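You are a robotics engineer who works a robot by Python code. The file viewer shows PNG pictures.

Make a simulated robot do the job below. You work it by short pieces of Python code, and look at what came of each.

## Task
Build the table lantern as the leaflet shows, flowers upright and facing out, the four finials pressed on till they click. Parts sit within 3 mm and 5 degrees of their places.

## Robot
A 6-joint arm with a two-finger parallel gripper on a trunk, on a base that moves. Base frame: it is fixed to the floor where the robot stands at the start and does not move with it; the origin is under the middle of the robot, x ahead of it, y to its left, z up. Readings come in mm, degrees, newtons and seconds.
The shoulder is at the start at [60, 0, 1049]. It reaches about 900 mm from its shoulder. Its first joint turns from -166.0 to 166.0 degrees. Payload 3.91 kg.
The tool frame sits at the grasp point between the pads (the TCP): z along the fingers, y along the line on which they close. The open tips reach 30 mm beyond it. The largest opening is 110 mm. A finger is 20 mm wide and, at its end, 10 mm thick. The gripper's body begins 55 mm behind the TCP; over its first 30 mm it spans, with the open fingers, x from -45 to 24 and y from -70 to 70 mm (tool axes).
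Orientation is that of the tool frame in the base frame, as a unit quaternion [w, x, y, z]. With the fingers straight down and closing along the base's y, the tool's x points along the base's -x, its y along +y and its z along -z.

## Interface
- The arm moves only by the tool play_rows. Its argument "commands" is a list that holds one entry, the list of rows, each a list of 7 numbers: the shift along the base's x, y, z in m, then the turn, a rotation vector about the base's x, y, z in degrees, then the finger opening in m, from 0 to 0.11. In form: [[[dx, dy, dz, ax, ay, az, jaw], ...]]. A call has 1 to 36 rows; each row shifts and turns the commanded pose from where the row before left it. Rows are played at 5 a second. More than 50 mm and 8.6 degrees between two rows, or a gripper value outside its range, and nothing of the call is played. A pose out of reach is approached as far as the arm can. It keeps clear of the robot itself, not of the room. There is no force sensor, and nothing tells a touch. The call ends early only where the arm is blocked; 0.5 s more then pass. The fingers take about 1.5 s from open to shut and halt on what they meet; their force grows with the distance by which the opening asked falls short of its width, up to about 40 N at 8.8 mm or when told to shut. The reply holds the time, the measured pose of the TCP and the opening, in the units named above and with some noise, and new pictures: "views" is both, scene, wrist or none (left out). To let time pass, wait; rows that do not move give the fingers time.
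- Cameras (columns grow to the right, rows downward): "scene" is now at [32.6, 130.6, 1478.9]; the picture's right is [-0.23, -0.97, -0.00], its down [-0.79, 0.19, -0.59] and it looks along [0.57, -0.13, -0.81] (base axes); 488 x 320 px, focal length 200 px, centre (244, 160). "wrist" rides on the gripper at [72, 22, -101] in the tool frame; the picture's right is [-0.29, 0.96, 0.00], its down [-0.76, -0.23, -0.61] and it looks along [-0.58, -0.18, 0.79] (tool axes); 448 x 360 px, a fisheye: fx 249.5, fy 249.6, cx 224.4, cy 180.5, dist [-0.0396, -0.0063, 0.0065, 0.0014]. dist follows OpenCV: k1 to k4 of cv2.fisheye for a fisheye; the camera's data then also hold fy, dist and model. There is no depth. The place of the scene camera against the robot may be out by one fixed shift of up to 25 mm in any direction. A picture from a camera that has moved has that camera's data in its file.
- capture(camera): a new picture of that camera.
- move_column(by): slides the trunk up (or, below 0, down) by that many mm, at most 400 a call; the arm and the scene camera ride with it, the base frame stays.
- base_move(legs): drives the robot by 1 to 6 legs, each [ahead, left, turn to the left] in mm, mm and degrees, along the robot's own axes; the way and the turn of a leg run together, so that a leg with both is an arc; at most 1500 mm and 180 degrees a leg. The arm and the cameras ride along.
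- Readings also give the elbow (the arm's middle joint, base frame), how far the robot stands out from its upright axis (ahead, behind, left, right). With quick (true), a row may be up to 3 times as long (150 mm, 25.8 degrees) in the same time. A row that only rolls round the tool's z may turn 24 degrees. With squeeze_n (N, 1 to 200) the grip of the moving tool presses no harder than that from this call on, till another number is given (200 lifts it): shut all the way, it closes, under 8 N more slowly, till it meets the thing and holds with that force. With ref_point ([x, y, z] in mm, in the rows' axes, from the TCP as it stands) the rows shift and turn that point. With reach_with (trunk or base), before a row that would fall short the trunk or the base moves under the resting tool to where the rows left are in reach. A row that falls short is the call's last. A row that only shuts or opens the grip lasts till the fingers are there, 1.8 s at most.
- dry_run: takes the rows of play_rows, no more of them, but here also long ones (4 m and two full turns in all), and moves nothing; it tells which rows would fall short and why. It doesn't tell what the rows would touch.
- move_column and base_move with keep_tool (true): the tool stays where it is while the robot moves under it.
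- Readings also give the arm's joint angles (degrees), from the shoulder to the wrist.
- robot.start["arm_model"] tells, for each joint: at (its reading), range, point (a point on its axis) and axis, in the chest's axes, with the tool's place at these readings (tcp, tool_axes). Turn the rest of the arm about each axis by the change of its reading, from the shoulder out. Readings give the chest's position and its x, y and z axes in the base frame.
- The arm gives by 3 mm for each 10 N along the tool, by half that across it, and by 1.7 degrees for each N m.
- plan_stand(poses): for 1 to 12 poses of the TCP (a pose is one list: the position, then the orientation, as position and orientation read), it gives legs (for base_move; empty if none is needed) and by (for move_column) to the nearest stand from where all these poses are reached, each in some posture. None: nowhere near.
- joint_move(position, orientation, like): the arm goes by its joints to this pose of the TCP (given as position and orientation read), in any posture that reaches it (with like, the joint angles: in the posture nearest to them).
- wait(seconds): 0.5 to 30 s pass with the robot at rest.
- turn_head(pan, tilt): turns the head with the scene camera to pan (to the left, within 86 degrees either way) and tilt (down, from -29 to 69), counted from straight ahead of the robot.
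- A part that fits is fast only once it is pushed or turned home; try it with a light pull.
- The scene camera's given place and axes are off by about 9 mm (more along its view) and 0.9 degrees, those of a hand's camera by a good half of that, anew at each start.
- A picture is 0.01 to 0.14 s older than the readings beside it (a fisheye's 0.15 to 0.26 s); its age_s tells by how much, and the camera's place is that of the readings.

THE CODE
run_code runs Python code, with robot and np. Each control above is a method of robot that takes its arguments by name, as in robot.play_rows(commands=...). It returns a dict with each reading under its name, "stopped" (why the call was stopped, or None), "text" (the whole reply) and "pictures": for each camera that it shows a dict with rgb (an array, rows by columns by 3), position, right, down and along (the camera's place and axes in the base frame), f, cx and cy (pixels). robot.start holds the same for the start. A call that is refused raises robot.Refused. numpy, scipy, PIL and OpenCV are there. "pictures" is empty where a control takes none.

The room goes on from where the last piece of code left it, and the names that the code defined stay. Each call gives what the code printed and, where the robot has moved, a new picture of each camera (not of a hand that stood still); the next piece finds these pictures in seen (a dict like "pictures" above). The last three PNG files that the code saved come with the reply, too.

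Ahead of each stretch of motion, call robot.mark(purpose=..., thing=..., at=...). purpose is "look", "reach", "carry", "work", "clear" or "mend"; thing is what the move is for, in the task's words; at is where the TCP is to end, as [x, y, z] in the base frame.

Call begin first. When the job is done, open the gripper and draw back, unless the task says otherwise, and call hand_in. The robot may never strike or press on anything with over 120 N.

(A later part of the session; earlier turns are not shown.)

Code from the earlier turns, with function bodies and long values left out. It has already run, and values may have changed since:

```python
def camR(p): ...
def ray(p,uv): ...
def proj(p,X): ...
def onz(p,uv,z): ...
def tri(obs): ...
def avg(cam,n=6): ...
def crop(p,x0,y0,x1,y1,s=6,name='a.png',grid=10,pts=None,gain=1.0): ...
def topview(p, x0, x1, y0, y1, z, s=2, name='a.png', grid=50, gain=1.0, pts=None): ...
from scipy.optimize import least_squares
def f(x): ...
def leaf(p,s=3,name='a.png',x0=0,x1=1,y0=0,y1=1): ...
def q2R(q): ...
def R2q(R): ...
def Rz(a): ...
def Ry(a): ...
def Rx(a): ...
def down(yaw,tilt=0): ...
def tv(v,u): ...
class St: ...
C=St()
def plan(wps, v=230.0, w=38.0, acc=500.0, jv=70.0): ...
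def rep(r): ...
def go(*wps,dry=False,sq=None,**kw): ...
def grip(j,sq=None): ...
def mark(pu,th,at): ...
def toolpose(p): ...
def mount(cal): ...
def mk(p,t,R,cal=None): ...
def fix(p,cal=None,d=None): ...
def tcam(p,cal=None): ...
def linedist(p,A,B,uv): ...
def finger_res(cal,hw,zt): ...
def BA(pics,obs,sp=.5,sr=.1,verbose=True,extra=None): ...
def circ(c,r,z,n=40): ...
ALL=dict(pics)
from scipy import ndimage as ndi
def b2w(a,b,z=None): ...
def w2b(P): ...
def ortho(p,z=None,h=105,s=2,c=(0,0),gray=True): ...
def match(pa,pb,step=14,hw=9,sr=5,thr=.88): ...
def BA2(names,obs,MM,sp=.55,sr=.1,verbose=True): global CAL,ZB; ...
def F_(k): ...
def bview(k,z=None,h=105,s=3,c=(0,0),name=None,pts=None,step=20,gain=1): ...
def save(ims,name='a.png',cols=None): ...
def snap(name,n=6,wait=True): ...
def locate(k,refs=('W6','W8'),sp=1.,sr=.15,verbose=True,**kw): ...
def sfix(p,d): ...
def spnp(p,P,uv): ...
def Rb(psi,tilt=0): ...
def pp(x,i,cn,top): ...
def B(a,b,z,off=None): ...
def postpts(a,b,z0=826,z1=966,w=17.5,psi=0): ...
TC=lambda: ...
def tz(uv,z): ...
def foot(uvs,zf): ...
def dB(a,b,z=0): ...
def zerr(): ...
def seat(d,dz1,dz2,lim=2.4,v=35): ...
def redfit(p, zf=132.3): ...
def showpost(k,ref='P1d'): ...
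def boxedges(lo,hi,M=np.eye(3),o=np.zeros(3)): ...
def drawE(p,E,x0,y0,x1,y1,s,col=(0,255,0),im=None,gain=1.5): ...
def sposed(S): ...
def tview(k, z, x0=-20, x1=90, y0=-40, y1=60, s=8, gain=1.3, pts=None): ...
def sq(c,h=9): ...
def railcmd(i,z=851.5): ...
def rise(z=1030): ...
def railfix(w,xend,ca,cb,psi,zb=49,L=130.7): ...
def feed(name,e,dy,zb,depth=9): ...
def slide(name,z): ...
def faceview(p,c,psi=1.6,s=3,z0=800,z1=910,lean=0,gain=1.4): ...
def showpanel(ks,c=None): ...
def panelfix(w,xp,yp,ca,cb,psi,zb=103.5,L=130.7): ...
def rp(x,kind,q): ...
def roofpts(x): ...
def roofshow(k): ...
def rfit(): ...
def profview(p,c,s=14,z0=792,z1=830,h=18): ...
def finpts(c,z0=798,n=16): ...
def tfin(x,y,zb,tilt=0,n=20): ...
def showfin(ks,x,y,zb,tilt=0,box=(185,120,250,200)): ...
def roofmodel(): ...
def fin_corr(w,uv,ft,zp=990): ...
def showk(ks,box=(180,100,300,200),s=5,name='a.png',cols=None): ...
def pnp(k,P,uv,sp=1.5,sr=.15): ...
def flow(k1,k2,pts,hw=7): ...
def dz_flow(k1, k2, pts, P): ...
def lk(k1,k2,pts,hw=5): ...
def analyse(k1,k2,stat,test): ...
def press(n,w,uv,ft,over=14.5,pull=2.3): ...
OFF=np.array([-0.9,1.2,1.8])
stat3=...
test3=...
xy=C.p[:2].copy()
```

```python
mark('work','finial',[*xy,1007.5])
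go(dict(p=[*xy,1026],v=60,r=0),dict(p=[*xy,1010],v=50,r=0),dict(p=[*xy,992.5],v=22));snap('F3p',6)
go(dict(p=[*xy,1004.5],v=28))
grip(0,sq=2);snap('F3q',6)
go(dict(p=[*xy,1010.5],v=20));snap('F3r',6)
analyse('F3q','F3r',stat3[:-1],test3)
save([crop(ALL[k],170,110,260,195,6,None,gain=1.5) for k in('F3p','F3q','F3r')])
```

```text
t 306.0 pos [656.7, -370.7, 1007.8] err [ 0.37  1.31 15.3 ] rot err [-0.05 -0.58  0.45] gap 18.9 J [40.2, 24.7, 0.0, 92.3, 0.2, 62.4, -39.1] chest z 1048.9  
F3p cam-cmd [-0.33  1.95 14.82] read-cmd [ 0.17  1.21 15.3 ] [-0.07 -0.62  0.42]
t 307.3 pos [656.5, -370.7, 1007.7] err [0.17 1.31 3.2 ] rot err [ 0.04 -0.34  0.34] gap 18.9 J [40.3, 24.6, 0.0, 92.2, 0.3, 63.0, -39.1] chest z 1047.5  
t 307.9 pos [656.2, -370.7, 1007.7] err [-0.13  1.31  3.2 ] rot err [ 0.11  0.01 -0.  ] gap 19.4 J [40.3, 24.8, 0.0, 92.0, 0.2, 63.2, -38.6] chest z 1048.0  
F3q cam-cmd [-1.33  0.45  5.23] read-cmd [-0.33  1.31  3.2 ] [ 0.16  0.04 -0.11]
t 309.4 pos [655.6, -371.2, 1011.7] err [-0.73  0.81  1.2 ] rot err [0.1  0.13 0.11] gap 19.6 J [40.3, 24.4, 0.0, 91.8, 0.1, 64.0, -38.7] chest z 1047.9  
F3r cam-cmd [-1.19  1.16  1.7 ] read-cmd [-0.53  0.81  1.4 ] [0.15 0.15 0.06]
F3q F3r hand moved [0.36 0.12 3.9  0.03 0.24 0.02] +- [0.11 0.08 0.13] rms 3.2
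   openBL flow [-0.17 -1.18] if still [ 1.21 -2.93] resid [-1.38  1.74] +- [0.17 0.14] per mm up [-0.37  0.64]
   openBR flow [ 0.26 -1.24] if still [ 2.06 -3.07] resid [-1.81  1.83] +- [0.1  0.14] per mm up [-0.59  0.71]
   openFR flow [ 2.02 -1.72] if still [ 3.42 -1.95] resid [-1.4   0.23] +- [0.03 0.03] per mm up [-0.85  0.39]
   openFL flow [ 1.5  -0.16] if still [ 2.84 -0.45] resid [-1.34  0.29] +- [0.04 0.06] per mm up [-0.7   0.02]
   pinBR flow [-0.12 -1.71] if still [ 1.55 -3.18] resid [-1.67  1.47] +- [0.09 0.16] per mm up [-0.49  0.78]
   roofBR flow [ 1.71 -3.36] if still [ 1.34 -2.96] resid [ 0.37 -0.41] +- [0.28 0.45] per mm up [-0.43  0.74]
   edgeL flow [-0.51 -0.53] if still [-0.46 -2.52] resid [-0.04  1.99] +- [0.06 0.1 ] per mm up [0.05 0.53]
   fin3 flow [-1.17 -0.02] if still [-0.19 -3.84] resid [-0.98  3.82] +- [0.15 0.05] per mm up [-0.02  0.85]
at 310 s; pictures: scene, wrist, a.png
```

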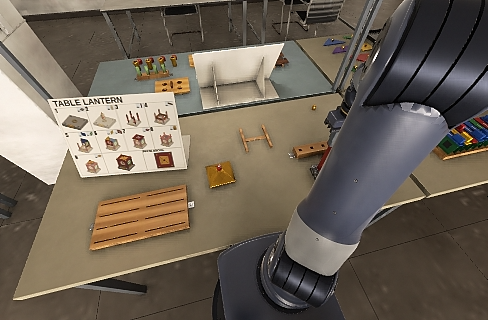

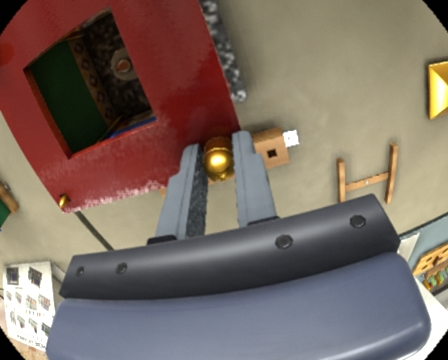

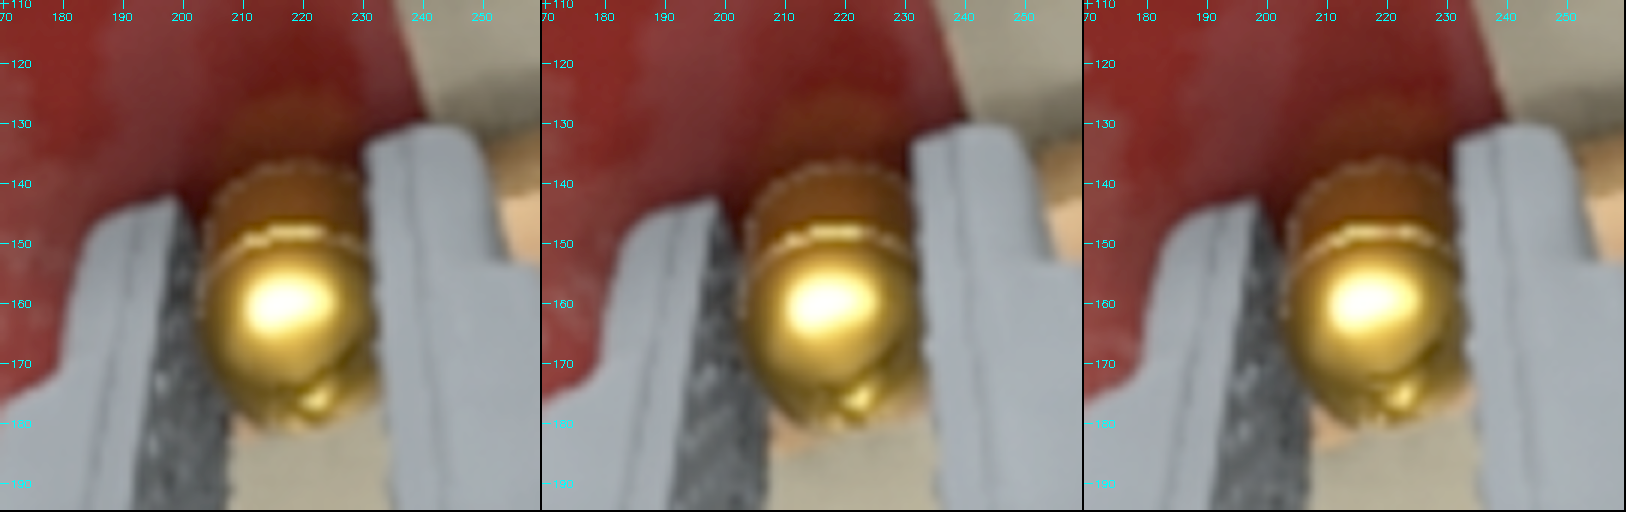

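```python
import inspect
from PIL import Image
s=avg('scene'); w=avg('wrist')
Image.fromarray(np.clip(s['rgb'],0,255).astype(np.uint8)).resize((488*3,320*3),Image.BICUBIC).save('s.png')
Image.fromarray(np.clip(w['rgb'],0,255).astype(np.uint8)).resize((448*3,360*3),Image.BICUBIC).save('w.png')
print(C.last['text'])
```

```text
clock: 309.9
position: [655.8, -371.2, 1011.9]
orientation: [-0.001, -0.118, 0.993, 0.001]
finger_gap: 19.5
joint angles: [40.3, 24.4, 0.0, 91.7, 0.2, 64.0, -38.6]
elbow: [393.5, -250.6, 1390.2]
trunk travel left (down, up): [-489.0, 101.0]
robot x, y, heading: [224.1, -211.5, 15.4]
stands out: [430.0, 296.0, 296.0, 323.0]
chest position: [225.5, -212.6, 1048.0]
chest axes: [[0.9652, 0.2614, -0.0005], [-0.2614, 0.9652, 0.0002], [0.0005, -0.0001, 1.0]]
head pan, tilt: [-13.3, 54.2]
at 310 s; pictures: s.png, w.png
```

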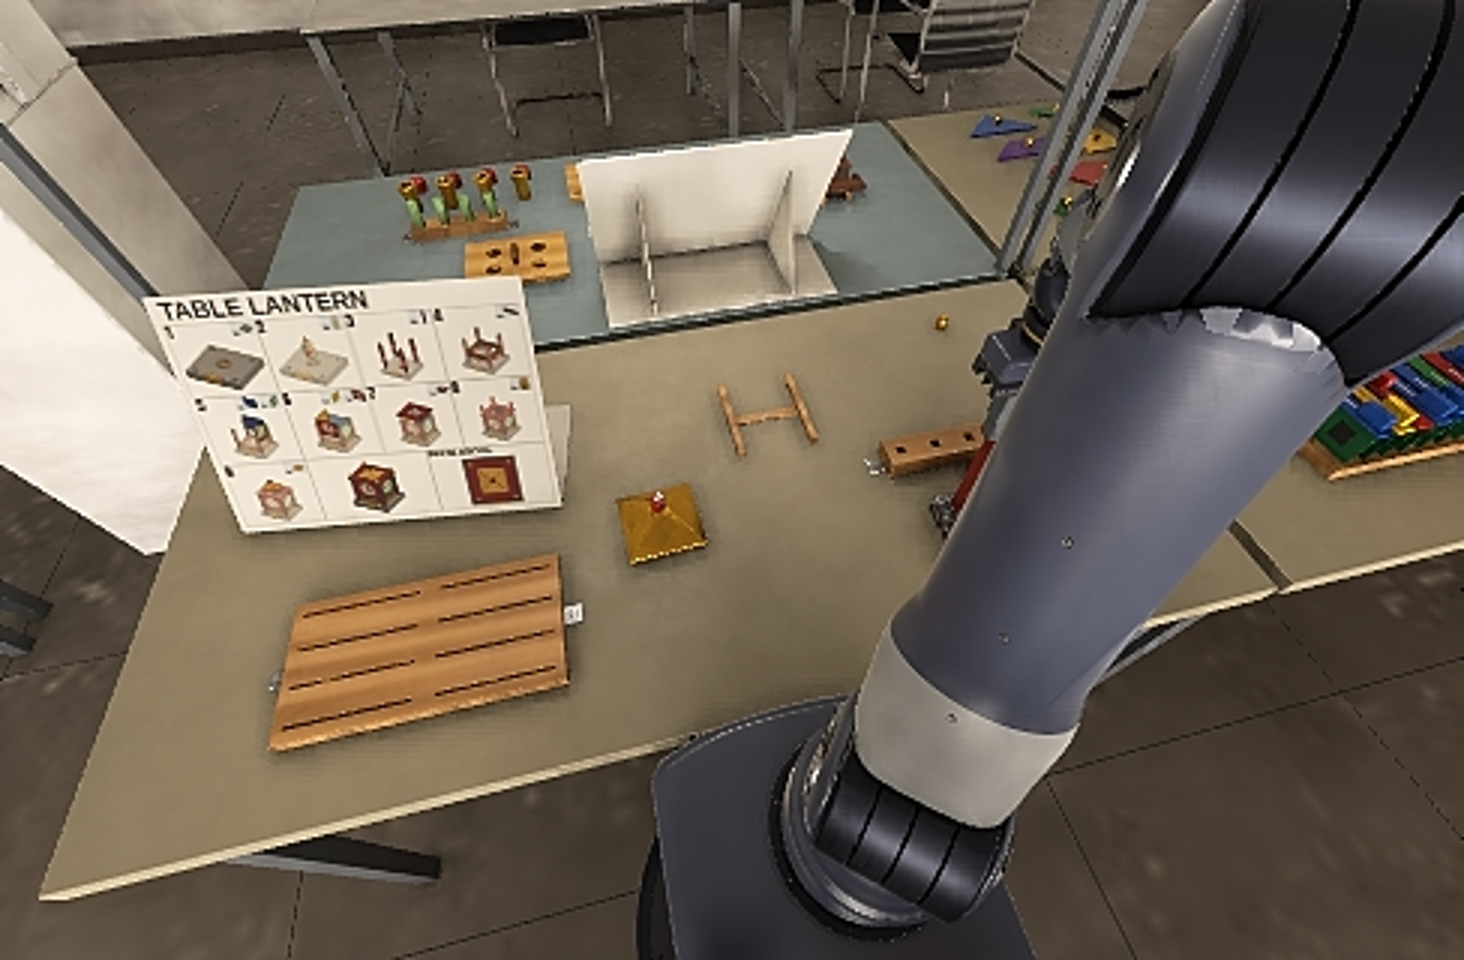

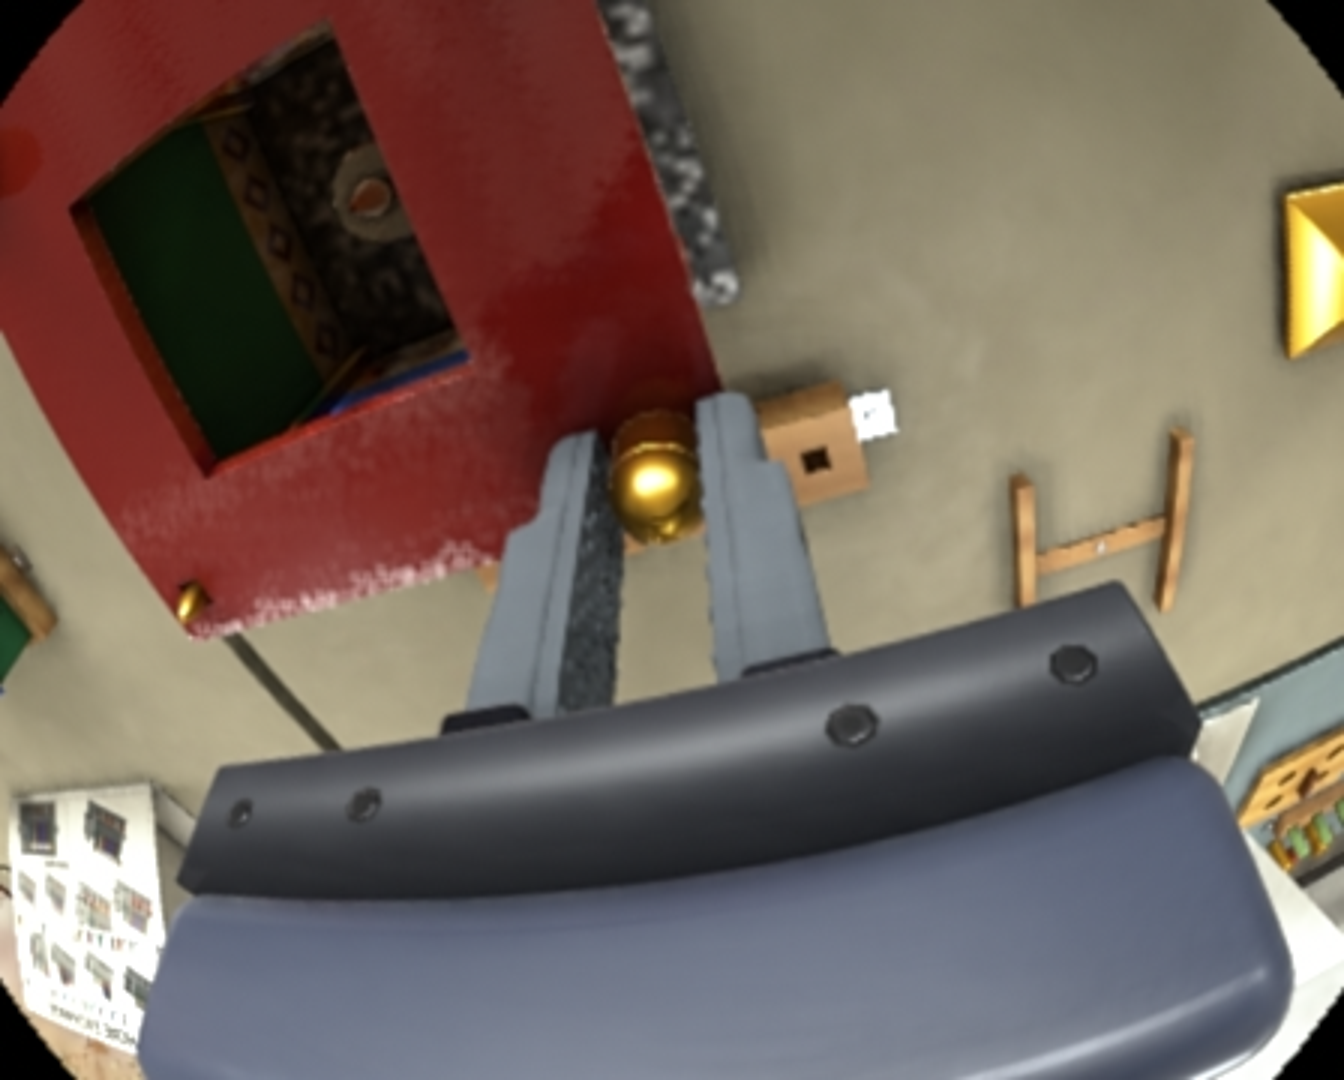

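```python
mark('work','finial',[*xy,1006])
go(dict(p=[*xy,1002.0],v=20))
snap('F3s',6)
analyse('F3q','F3s',stat3[:-1],test3)
```

```text
t 310.8 pos [656.7, -372.0, 1008.3] err [0.37 0.01 6.3 ] rot err [ 0.13 -0.1  -0.  ] gap 19.6 J [40.3, 24.8, 0.0, 92.1, 0.2, 63.0, -38.6] chest z 1049.2  
F3s cam-cmd [-0.69  0.96  4.94] read-cmd [0.47 0.01 6.3 ] [-0.05 -0.03  0.03]
F3q F3s hand moved [ 0.59  0.26  0.14 -0.1  -0.02 -0.03] +- [0.08 0.07 0.1 ] rms 2.2
   openBL flow [-0.47 -0.4 ] if still [-0.43 -0.96] resid [-0.04  0.56] +- [0.14 0.11] per mm up [-0.38  0.67]
   openBR flow [-0.09 -0.18] if still [-0.24 -0.83] resid [0.16 0.65] +- [0.08 0.1 ] per mm up [-0.61  0.74]
   openFR flow [-0.29 -0.36] if still [-0.08 -0.72] resid [-0.22  0.36] +- [0.03 0.03] per mm up [-0.88  0.41]
   openFL flow [-0.58 -0.31] if still [-0.36 -0.79] resid [-0.23  0.48] +- [0.03 0.04] per mm up [-0.74  0.04]
   pinBR flow [-0.02 -0.48] if still [-0.23 -0.78] resid [0.22 0.3 ] +- [0.03 0.05] per mm up [-0.49  0.8 ]
   roofBR flow [ 0.04 -0.25] if still [-0.2  -0.73] resid [0.24 0.49] +- [0.06 0.1 ] per mm up [-0.44  0.76]
   edgeL flow [-0.46 -0.08] if still [-0.45 -1.03] resid [-0.01  0.95] +- [0.07 0.16] per mm up [0.05 0.56]
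   fin3 flow [0.19 0.04] if still [-0.49 -1.02] resid [0.68 1.06] +- [0.1  0.04] per mm up [-0.02  0.9 ]
at 311 s; pictures: scene, wrist
```

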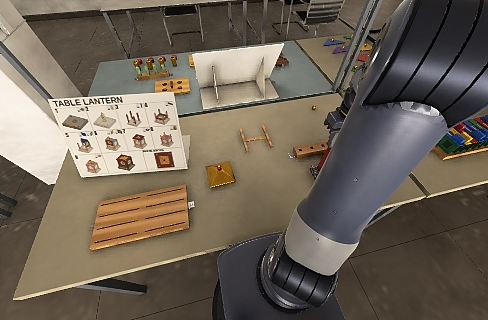

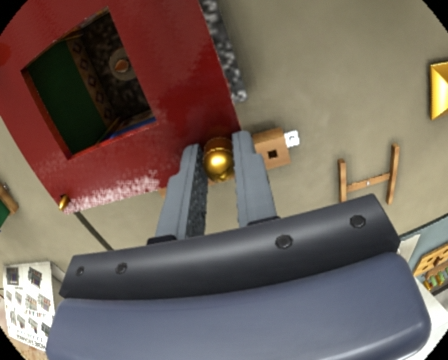

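```python
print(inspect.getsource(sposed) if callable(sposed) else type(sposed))
print(robot.start['arm_model'])
obs=[(F_('Rd'),(7,135)),(F_('Bd'),(416,75)),(F_('Be'),(427,79)),(F_('R4d'),(23,122))]
for o in obs: print(onz(o[0],o[1],811.7))
print(tri(obs))
F4=np.array([1044,-420.])
for tl in (18,22,26,30,35):
    R_=down(-16,tl)
    print(tl);go(dict(p=[*xy,1090],j=32),dict(p=[900,-390,1060],R=R_),dict(p=[F4[0]-10,F4[1]+3,830]),dry=True)
```

```text
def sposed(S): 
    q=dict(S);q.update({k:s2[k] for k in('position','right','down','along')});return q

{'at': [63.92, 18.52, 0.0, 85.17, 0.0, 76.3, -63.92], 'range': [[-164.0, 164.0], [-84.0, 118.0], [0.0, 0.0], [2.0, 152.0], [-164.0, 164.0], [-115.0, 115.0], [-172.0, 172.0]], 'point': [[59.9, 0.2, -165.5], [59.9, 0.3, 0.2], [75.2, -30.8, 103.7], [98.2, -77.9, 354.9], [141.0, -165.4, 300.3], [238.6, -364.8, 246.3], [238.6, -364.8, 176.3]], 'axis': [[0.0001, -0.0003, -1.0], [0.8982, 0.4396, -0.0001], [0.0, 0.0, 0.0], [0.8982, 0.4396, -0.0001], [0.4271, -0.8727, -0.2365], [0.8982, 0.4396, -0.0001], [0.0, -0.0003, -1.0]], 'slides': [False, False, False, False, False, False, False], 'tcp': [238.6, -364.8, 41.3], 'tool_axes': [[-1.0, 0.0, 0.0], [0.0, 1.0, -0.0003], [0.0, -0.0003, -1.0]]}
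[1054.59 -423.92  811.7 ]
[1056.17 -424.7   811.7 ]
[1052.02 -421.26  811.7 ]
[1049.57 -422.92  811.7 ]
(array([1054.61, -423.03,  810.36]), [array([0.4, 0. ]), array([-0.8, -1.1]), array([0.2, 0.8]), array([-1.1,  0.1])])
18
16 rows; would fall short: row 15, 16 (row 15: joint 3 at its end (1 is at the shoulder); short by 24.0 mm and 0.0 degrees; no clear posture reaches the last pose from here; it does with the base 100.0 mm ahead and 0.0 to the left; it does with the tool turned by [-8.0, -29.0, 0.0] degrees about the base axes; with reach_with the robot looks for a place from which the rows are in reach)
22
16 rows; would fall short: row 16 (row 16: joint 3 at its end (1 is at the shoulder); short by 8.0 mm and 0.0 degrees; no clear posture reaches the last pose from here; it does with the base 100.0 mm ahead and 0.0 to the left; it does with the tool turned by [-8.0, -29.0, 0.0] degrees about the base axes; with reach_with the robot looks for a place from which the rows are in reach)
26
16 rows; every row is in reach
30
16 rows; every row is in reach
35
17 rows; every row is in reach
at 311 s; pictures: scene, wrist
```

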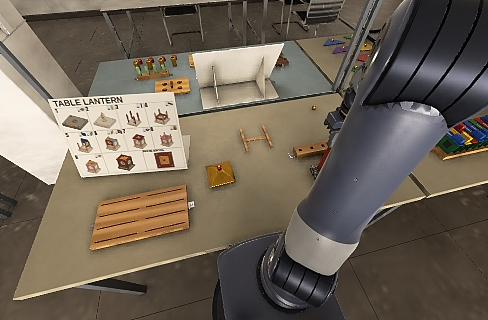

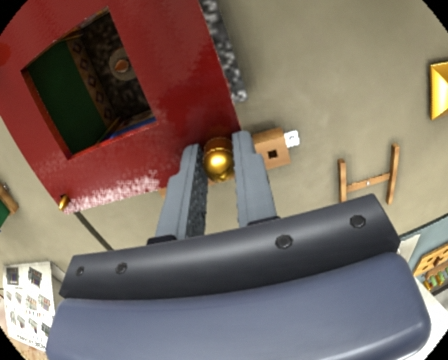

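```python
F4=np.array([1053.,-423.]);Y4=-16.4;T4=35
R4=down(Y4,T4);h4=np.array([np.cos(np.radians(Y4)),np.sin(np.radians(Y4)),0]);d4=R4[:,2];l4=np.array([-h4[1],h4[0],0])
G4=np.array([*F4,833.])-11*h4
pre=G4-45*d4+[0,0,12]
path=[dict(p=[*xy,1062],r=25,v=150),dict(p=[800,-380,1062],R=down(0,14),r=60,j=36),dict(p=pre+[-25,7,55],R=R4,r=40,j=40),dict(p=pre,v=140)]
mark('clear','finial',[*xy,1062])
go(dict(p=[*xy,1006],j=32),sq=40)
go(*path,dry=True)
```

```text
t 313.1 pos [655.8, -369.8, 1008.4] err [-0.53  2.21  2.4 ] rot err [ 0.01 -0.11 -0.11] gap 31.9 J [40.3, 24.4, 0.0, 92.4, 0.1, 63.0, -38.6] chest z 1049.0  
14 rows; every row is in reach
at 313 s; pictures: scene, wrist
```

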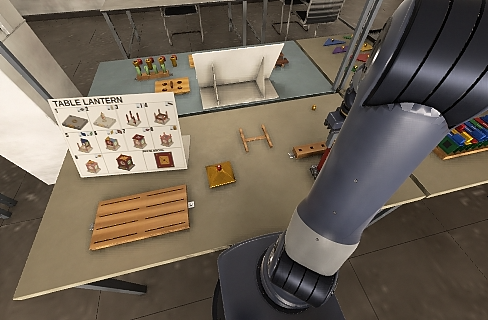

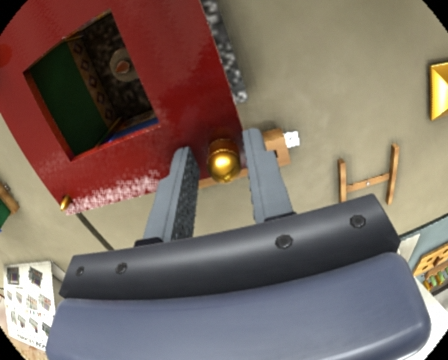

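```python
snap('F3t',5,wait=False)
mark('reach','finial',G4)
go(*path)
snap('F4a',8)
w=F_('F4a')
Image.fromarray(w['rgb']).resize((448*3,360*3),Image.BICUBIC).save('w.png')
uv=proj(w,finpts(F4));print(uv.mean(0))
u,v=uv.mean(0).round().astype(int)
save([crop(w,u-40,v-40,u+40,v+40,8,None,grid=5),crop(w,u-40,v-40,u+40,v+40,8,None,grid=5,pts=uv)])
```

```text
F3t cam-cmd [-1.58 -0.15  2.78] read-cmd [-0.53  2.21  2.4 ] [-0.11 -0.21 -0.05]
t 316.9 pos [1017.3, -411.9, 884.1] err [-0.39  0.71  2.24] rot err [-0.19  0.1  -0.18] gap 40.0 J [31.4, 72.0, 0.0, 36.7, -0.3, 36.3, 0.4] chest z 1048.5  
F4a cam-cmd [-1.95  1.87  2.32] read-cmd [-0.29  0.61  2.34] [-0.08  0.11 -0.12]
[216.   109.33]
at 317 s; pictures: scene, wrist, w.png, a.png
```

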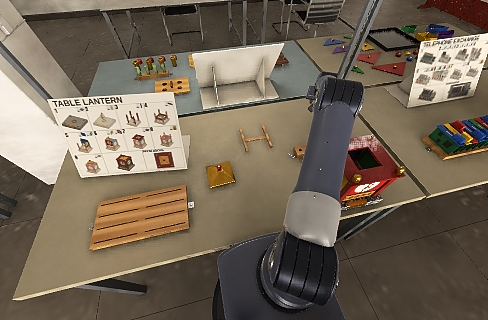

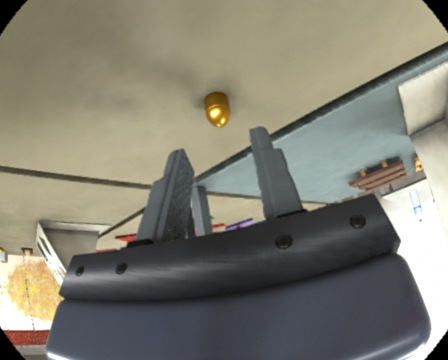

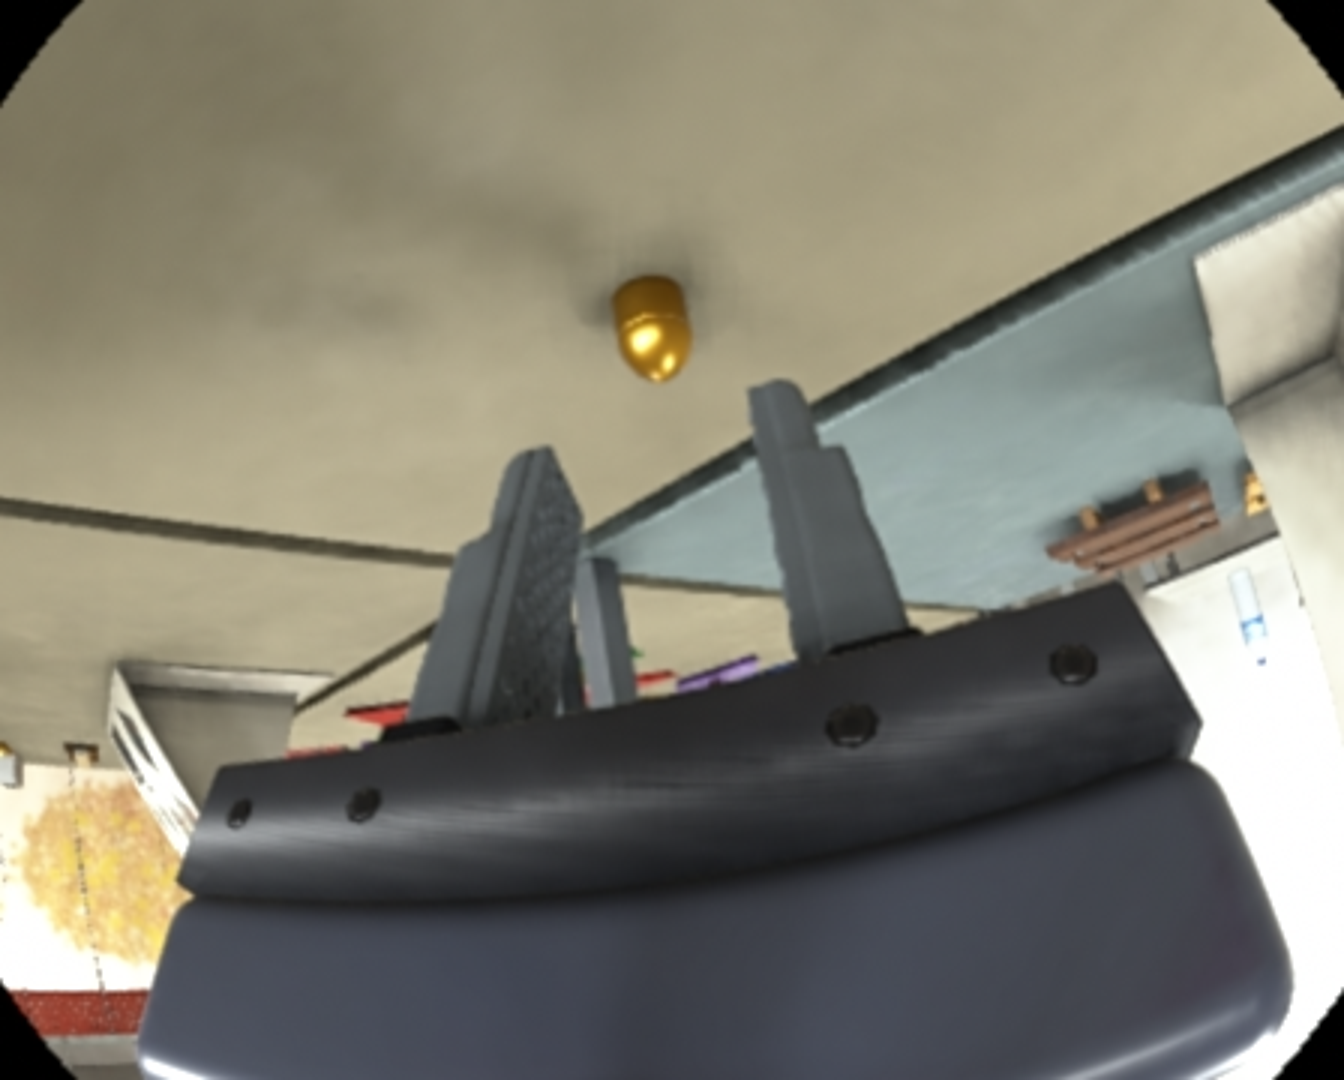

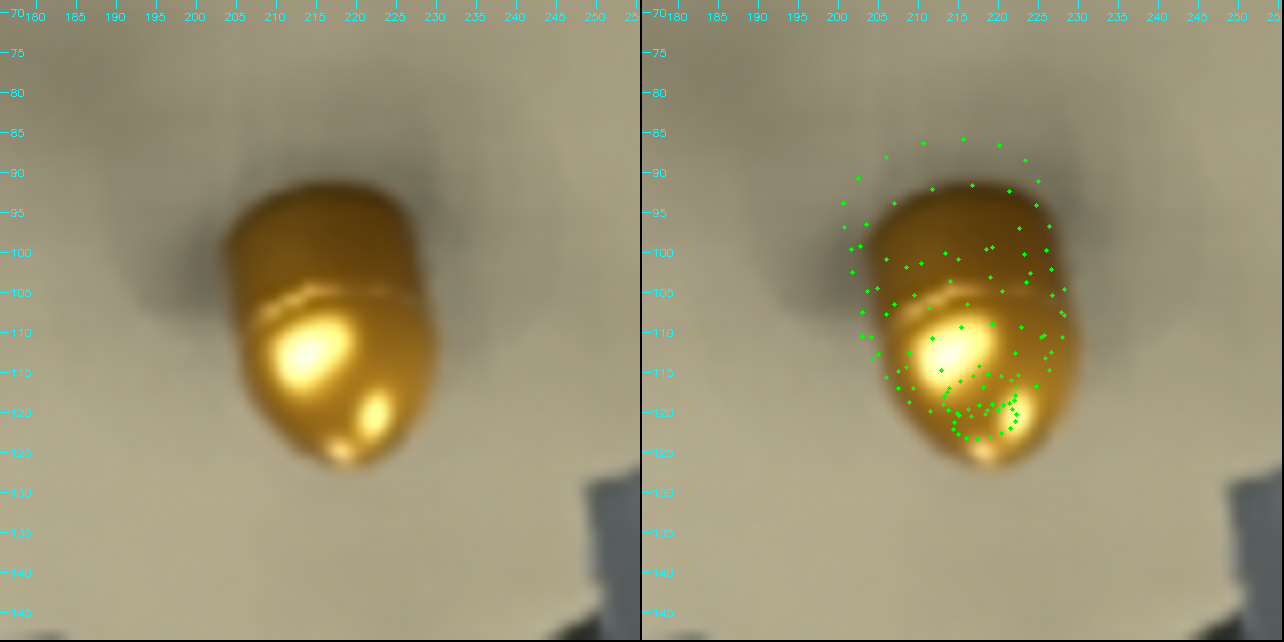

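```python
from scipy.spatial import ConvexHull
def outline(w,c,rmax=26,angs=np.arange(0,360,8)):
    im=w['rgb'].astype(float);g=(im[...,0]-im[...,2])/(im[...,0]+im[...,2]+1)
    bl=im[...,2];o=[]
    for a in np.radians(angs):
        rs=np.arange(6,rmax,.1);xs=c[0]+rs*np.cos(a);ys=c[1]+rs*np.sin(a)
        pr=ndi.map_coordinates(bl,[ys,xs],order=3);gg=ndi.map_coordinates(g,[ys,xs],order=1)
        idx=np.where(gg>.4)[0]
        if not len(idx): continue
        i0=idx[-1];d=ndi.gaussian_filter1d(pr,5,order=1);lo,hi=max(i0-15,0),min(i0+20,len(d));i=lo+np.argmax(d[lo:hi]);o.append((xs[i],ys[i]))
    return np.array(o)
def finmodel(R_=9.8,H=13.7,Ht=27.,rt=3.,n=48):
    pr=[(R_,0),(R_,H)]+[(R_*np.cos(t),H+R_*np.sin(t)) for t in np.radians(np.arange(10,90,10))]+[(rt*np.cos(t),Ht-rt+rt*np.sin(t)) for t in np.radians(np.arange(-30,91,20))]
    a=np.linspace(0,2*np.pi,n,endpoint=False)
    return np.vstack([np.c_[r*np.cos(a),r*np.sin(a),np.full(n,z)] for r,z in pr])
def hulld(uv,pts):
    eq=ConvexHull(uv).equations;return (pts@eq[:,:2].T+eq[:,2]).max(1)
ol=outline(w,(217,108))
for free in (0,1):
    f=lambda q:hulld(proj(w,finmodel(*( (q[2],q[3],q[4]) if free else (9.8,13.7,q[4])))+[q[0],q[1],798]),ol)
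    s=least_squares(f,[1058,-423,9.8,13.7,27],loss='soft_l1',f_scale=.4,diff_step=1e-4,x_scale=1);print(s.x,np.sqrt(np.mean(s.fun**2)))
q=s.x;uv=proj(w,finmodel(*q[2:])+[q[0],q[1],798]);hv=uv[ConvexHull(uv).vertices]
save([crop(w,u-30,v-30,u+30,v+30,10,None,grid=5,pts=ol),crop(w,u-30,v-30,u+30,v+30,10,None,grid=5,pts=hv)])
print(w['t'],w['position'])
```

```text
[1059.9  -425.18    9.74   13.7    27.96] 0.5329434819171419
[1059.68 -425.09    9.77   15.11   27.89] 0.42367934951802455
[1016.57 -411.37  884.19] [ 909.65 -353.79  924.81]
at 317 s; pictures: a.png
```

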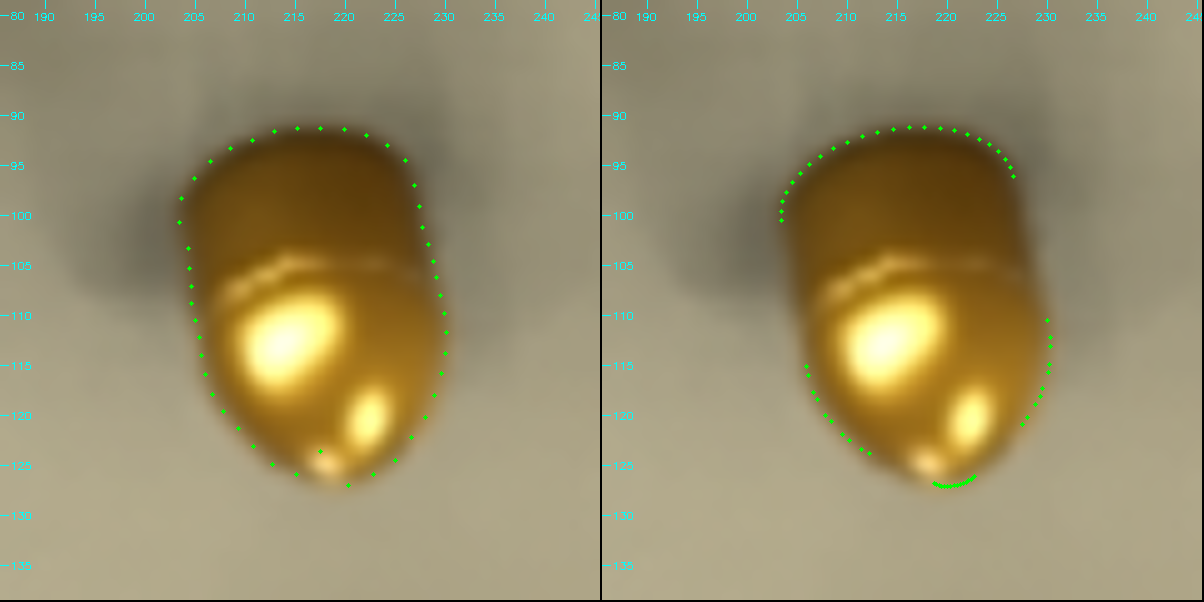

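```python
tc=TC()
pts=np.array([[x,y,z] for y in(-20,20) for x in(-10,10) for z in(30,20,10,0)]+[[x,y,30] for y in(-20,20) for x in(-5,0,5)])
save([crop(w,150,135,210,205,10,None,grid=5,gain=1.6),crop(w,150,135,210,205,10,None,grid=5,gain=1.6,pts=proj(tc,pts)),crop(w,235,115,295,185,10,None,grid=5,gain=1.6,pts=proj(tc,pts))])
```

```text
at 317 s; pictures: a.png
```

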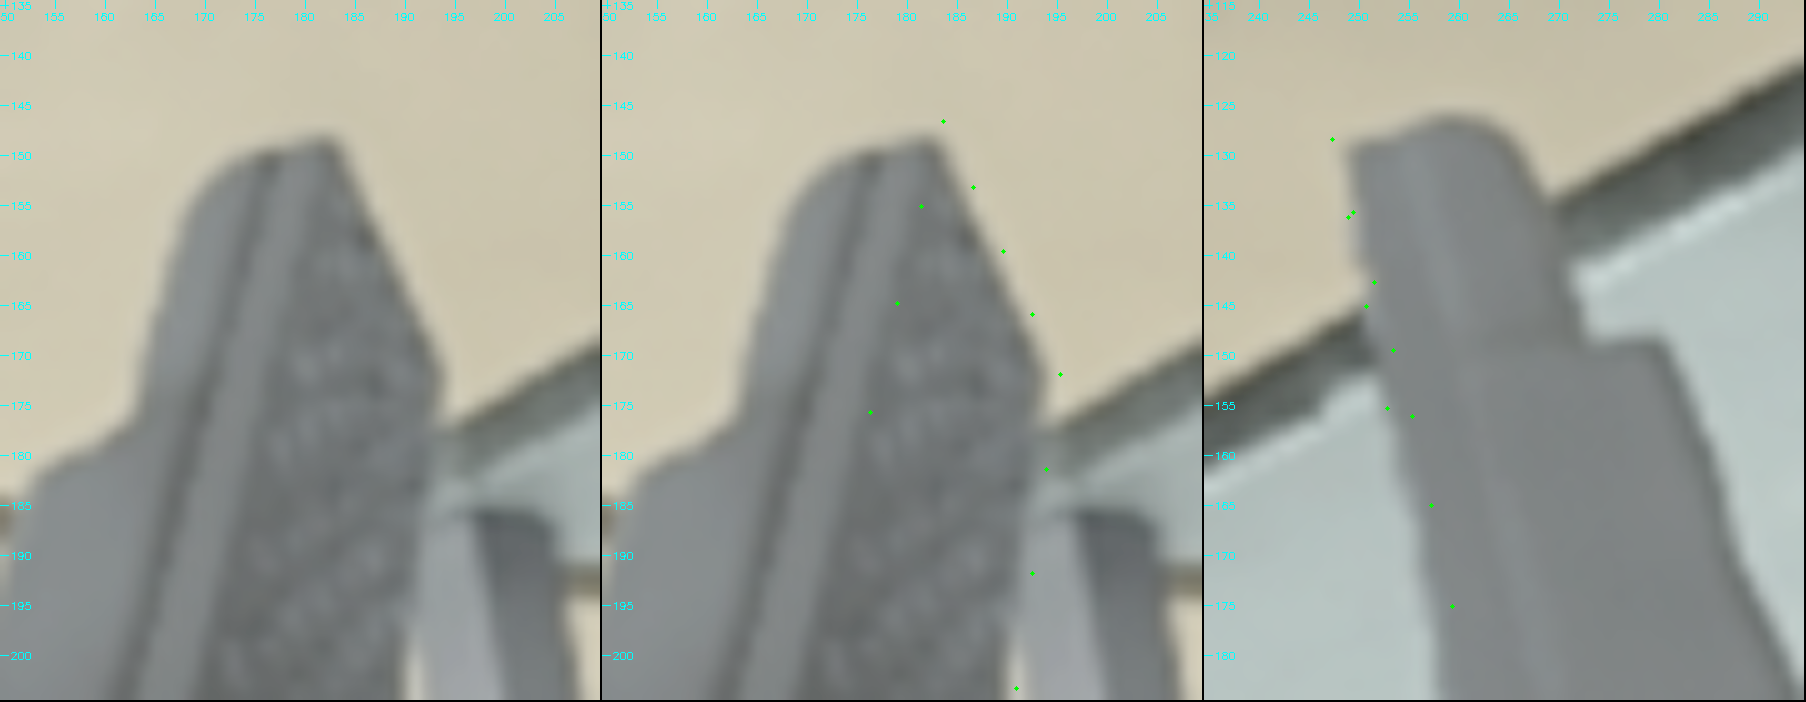

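```python
F4=np.array([1059.7,-425.1]);G4=np.array([*F4,832.2])-11*h4
off4=w['t']-C.p;print(off4)
mark('reach','finial',G4)
go(dict(p=G4-off4,j=33,v=90))
snap('F4b',8)
w=F_('F4b');print(w['t'],G4)
FM=finmodel(9.77,15.1,27.9)
uv=proj(w,FM+[*F4,798]);u,v=uv.mean(0).round().astype(int);hv=uv[ConvexHull(uv).vertices]
save([crop(w,u-45,v-40,u+45,v+40,8,None,grid=5),crop(w,u-45,v-40,u+45,v+40,8,None,grid=5,pts=hv)])
```

```text
[-1.12  1.24  2.33]
t 319.1 pos [1048.7, -422.7, 832.5] err [-1.57  0.53  2.63] rot err [-0.09  0.23 -0.03] gap 33.1 J [31.6, 85.2, 0.0, 18.2, -0.1, 41.7, 0.0] chest z 1048.5  
F4b cam-cmd [-1.43  0.47  2.63] read-cmd [-1.57  0.53  2.53] [0.06 0.29 0.03]
[1048.77 -422.73  832.45] [1049.15 -421.99  832.2 ]
at 320 s; pictures: scene, wrist, a.png
```

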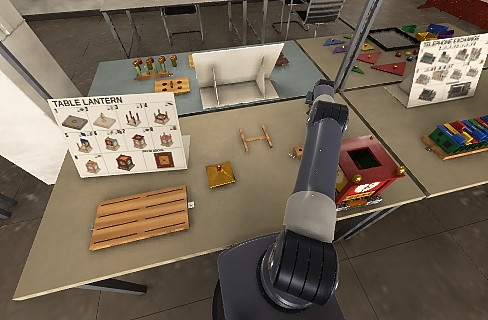

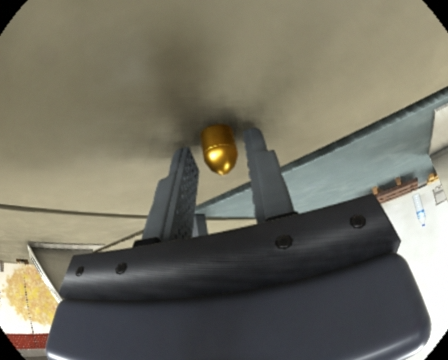

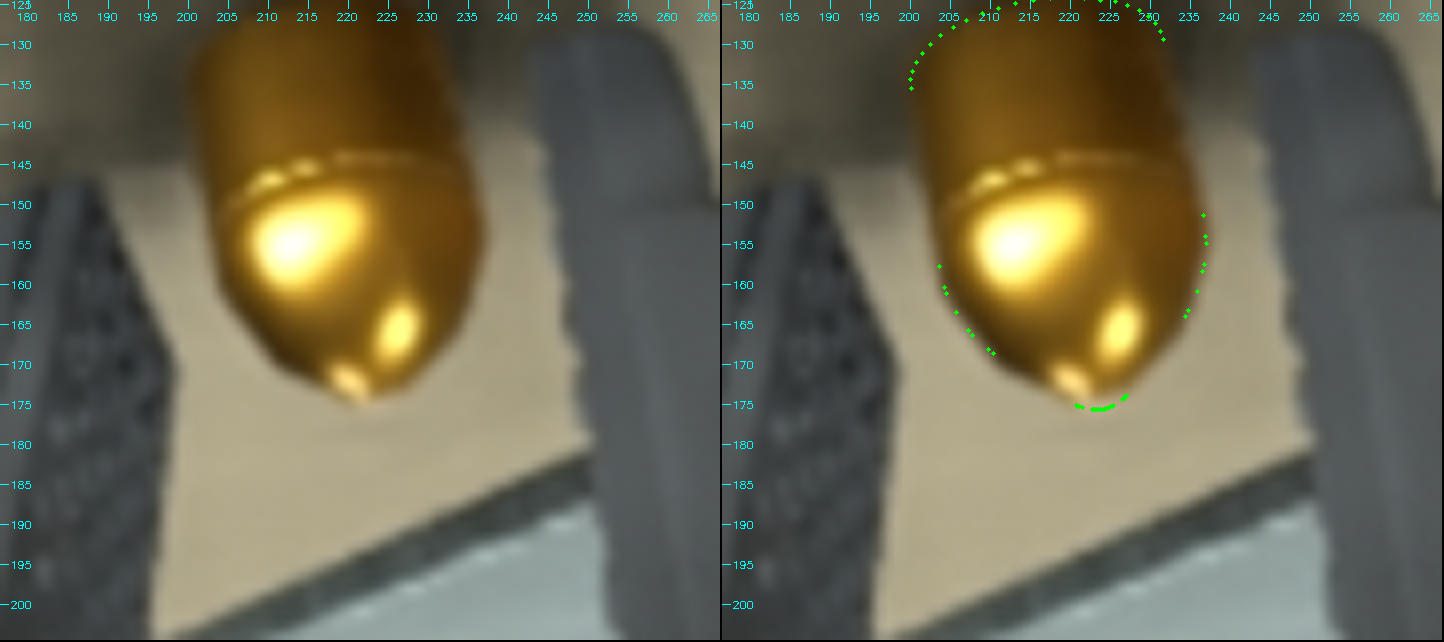

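```python
grip(0,sq=40)
snap('F4c',8)
w=F_('F4c')
uv=proj(w,FM+[*F4,798]);hv=uv[ConvexHull(uv).vertices]
save([crop(ALL['F4b'],185,110,260,185,8,None,grid=5,gain=1.3),crop(w,185,110,260,185,8,None,grid=5,gain=1.3),crop(w,185,110,260,185,8,None,grid=5,pts=hv,gain=1.3)])
```

```text
t 320.4 pos [1048.6, -422.9, 832.3] err [-1.67  0.33  2.43] rot err [-0.09  0.23 -0.03] gap 18.4 J [31.6, 85.2, 0.0, 18.1, -0.1, 41.9, 0.0] chest z 1048.5  
F4c cam-cmd [-1.47  0.18  2.5 ] read-cmd [-1.67  0.33  2.43] [0.07 0.36 0.03]
at 321 s; pictures: scene, wrist, a.png
```

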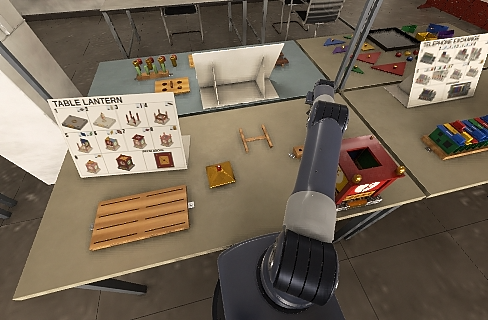

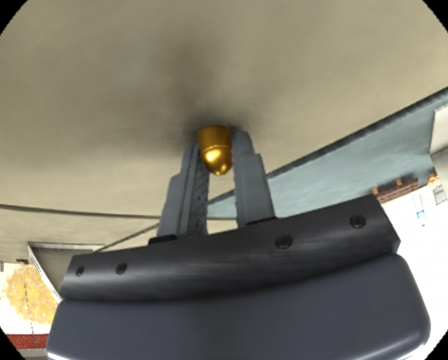

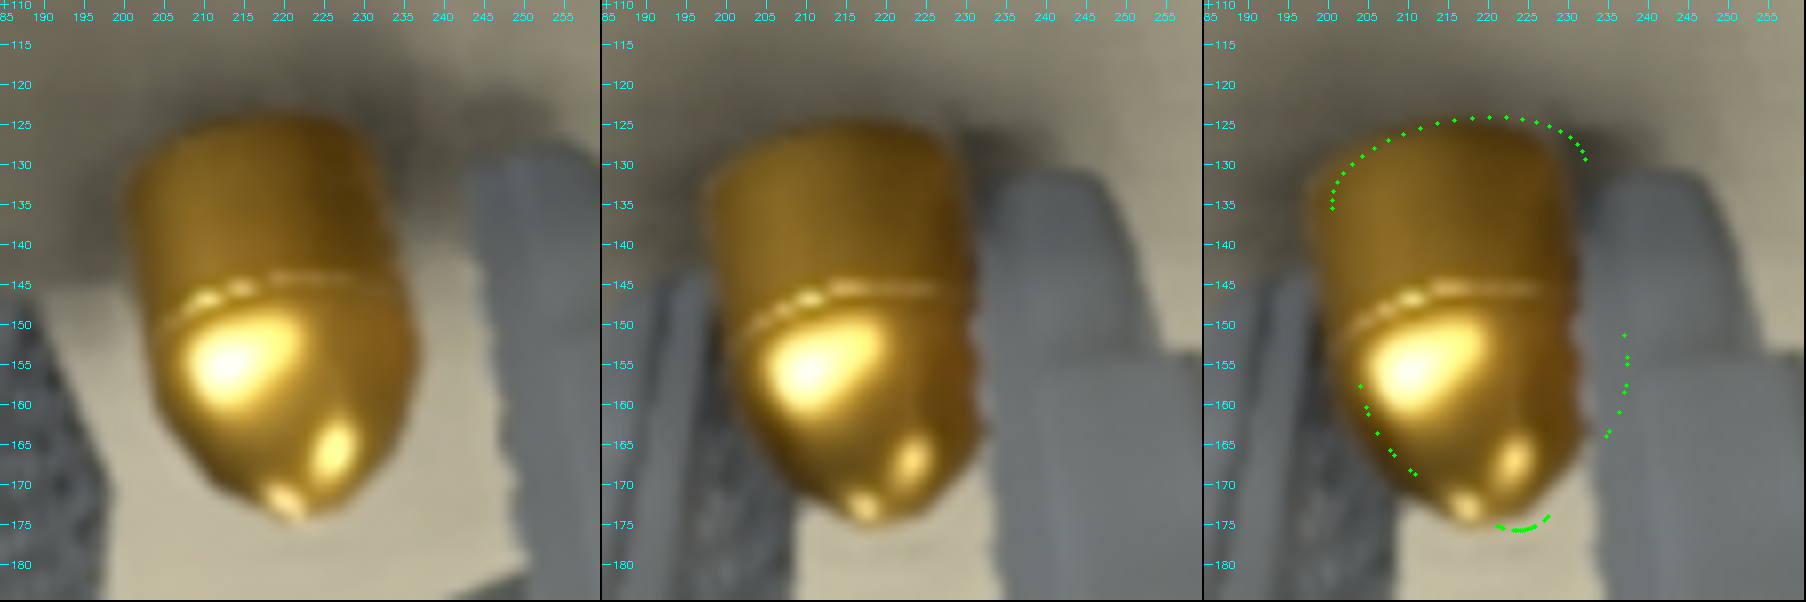

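```python
fl=lk('F4b','F4c',[(213,155),(226,166),(220,172)],4);print(fl)
wb=F_('F4b');olb=outline(wb,(219,150),rmax=32,angs=np.r_[np.arange(0,70,8),np.arange(110,360,8)])
s=least_squares(lambda q:hulld(proj(wb,FM+[q[0],q[1],798]),olb),F4,loss='soft_l1',f_scale=.4,diff_step=1e-4);print(s.x,np.sqrt(np.mean(s.fun**2)))
Pb=np.array([*s.x,798.]);tgt=proj(wb,Pb+[0,0,18])+fl[:,:2].mean(0)
Pc=onz(w,tgt,816)-[0,0,18];ft4=w['R'].T@(Pc-w['t']);print(Pc,ft4)
pin4=b2w(70,-70,976);Yp=-37.;Rp=down(Yp,T4)
hp=np.array([np.cos(np.radians(Yp)),np.sin(np.radians(Yp)),0]);lp=np.array([-hp[1],hp[0],0])
seat4=pin4-Rp@ft4;print(seat4)
above=seat4+[0,0,27]-OFF
path=[dict(p=C.p+[-8,2,60],r=40,v=160),dict(p=[900,-458,1062],R=down(-24,T4),r=80),dict(p=above+[6,0,34],R=Rp,r=30),dict(p=above,v=90)]
go(*path,dry=True)
```

```text
[[-2.65  0.64  0.04  0.03]
 [-3.13  1.35  0.09  0.12]
 [-2.6   0.73  0.15  0.15]]
[1059.21 -424.86] 0.47759043391040173
[1058.59 -426.72  798.  ] [10.88 -0.74 34.23]
[ 681.19 -499.27 1010.28]
15 rows; every row is in reach
at 321 s; pictures: scene, wrist
```

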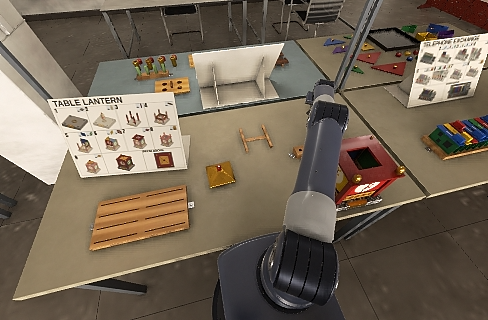

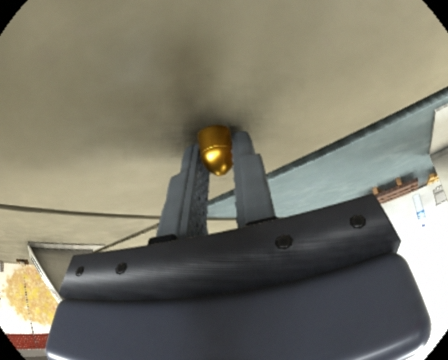

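```python
mark('carry','finial',seat4)
go(*path)
snap('F4d',8)
w=F_('F4d')
rm=roofmodel()
im=crop(w,0,0,448,360,3,None,grid=20,gain=1.2,pts=proj(w,rm));Image.fromarray(im).save('w.png')
save([crop(ALL['F4c'],185,85,260,185,7,None,grid=5,gain=1.3),crop(w,185,85,260,185,7,None,grid=5,gain=1.3),crop(w,185,85,260,185,7,None,grid=5,gain=1.3,pts=proj(w,np.vstack([rm,b2w(70,-70,976),w['t']+w['R']@ft4])))])
```

```text
t 325.0 pos [681.7, -498.5, 1038.5] err [-0.39  1.97  3.02] rot err [-0.23  0.    0.49] gap 18.4 J [52.4, 21.2, 0.0, 98.6, 0.4, 25.0, -1.1] chest z 1049.6  
F4d cam-cmd [-1.85  1.03  1.89] read-cmd [-0.59  1.77  2.72] [-0.32  0.01  0.45]
at 326 s; pictures: scene, wrist, w.png, a.png
```

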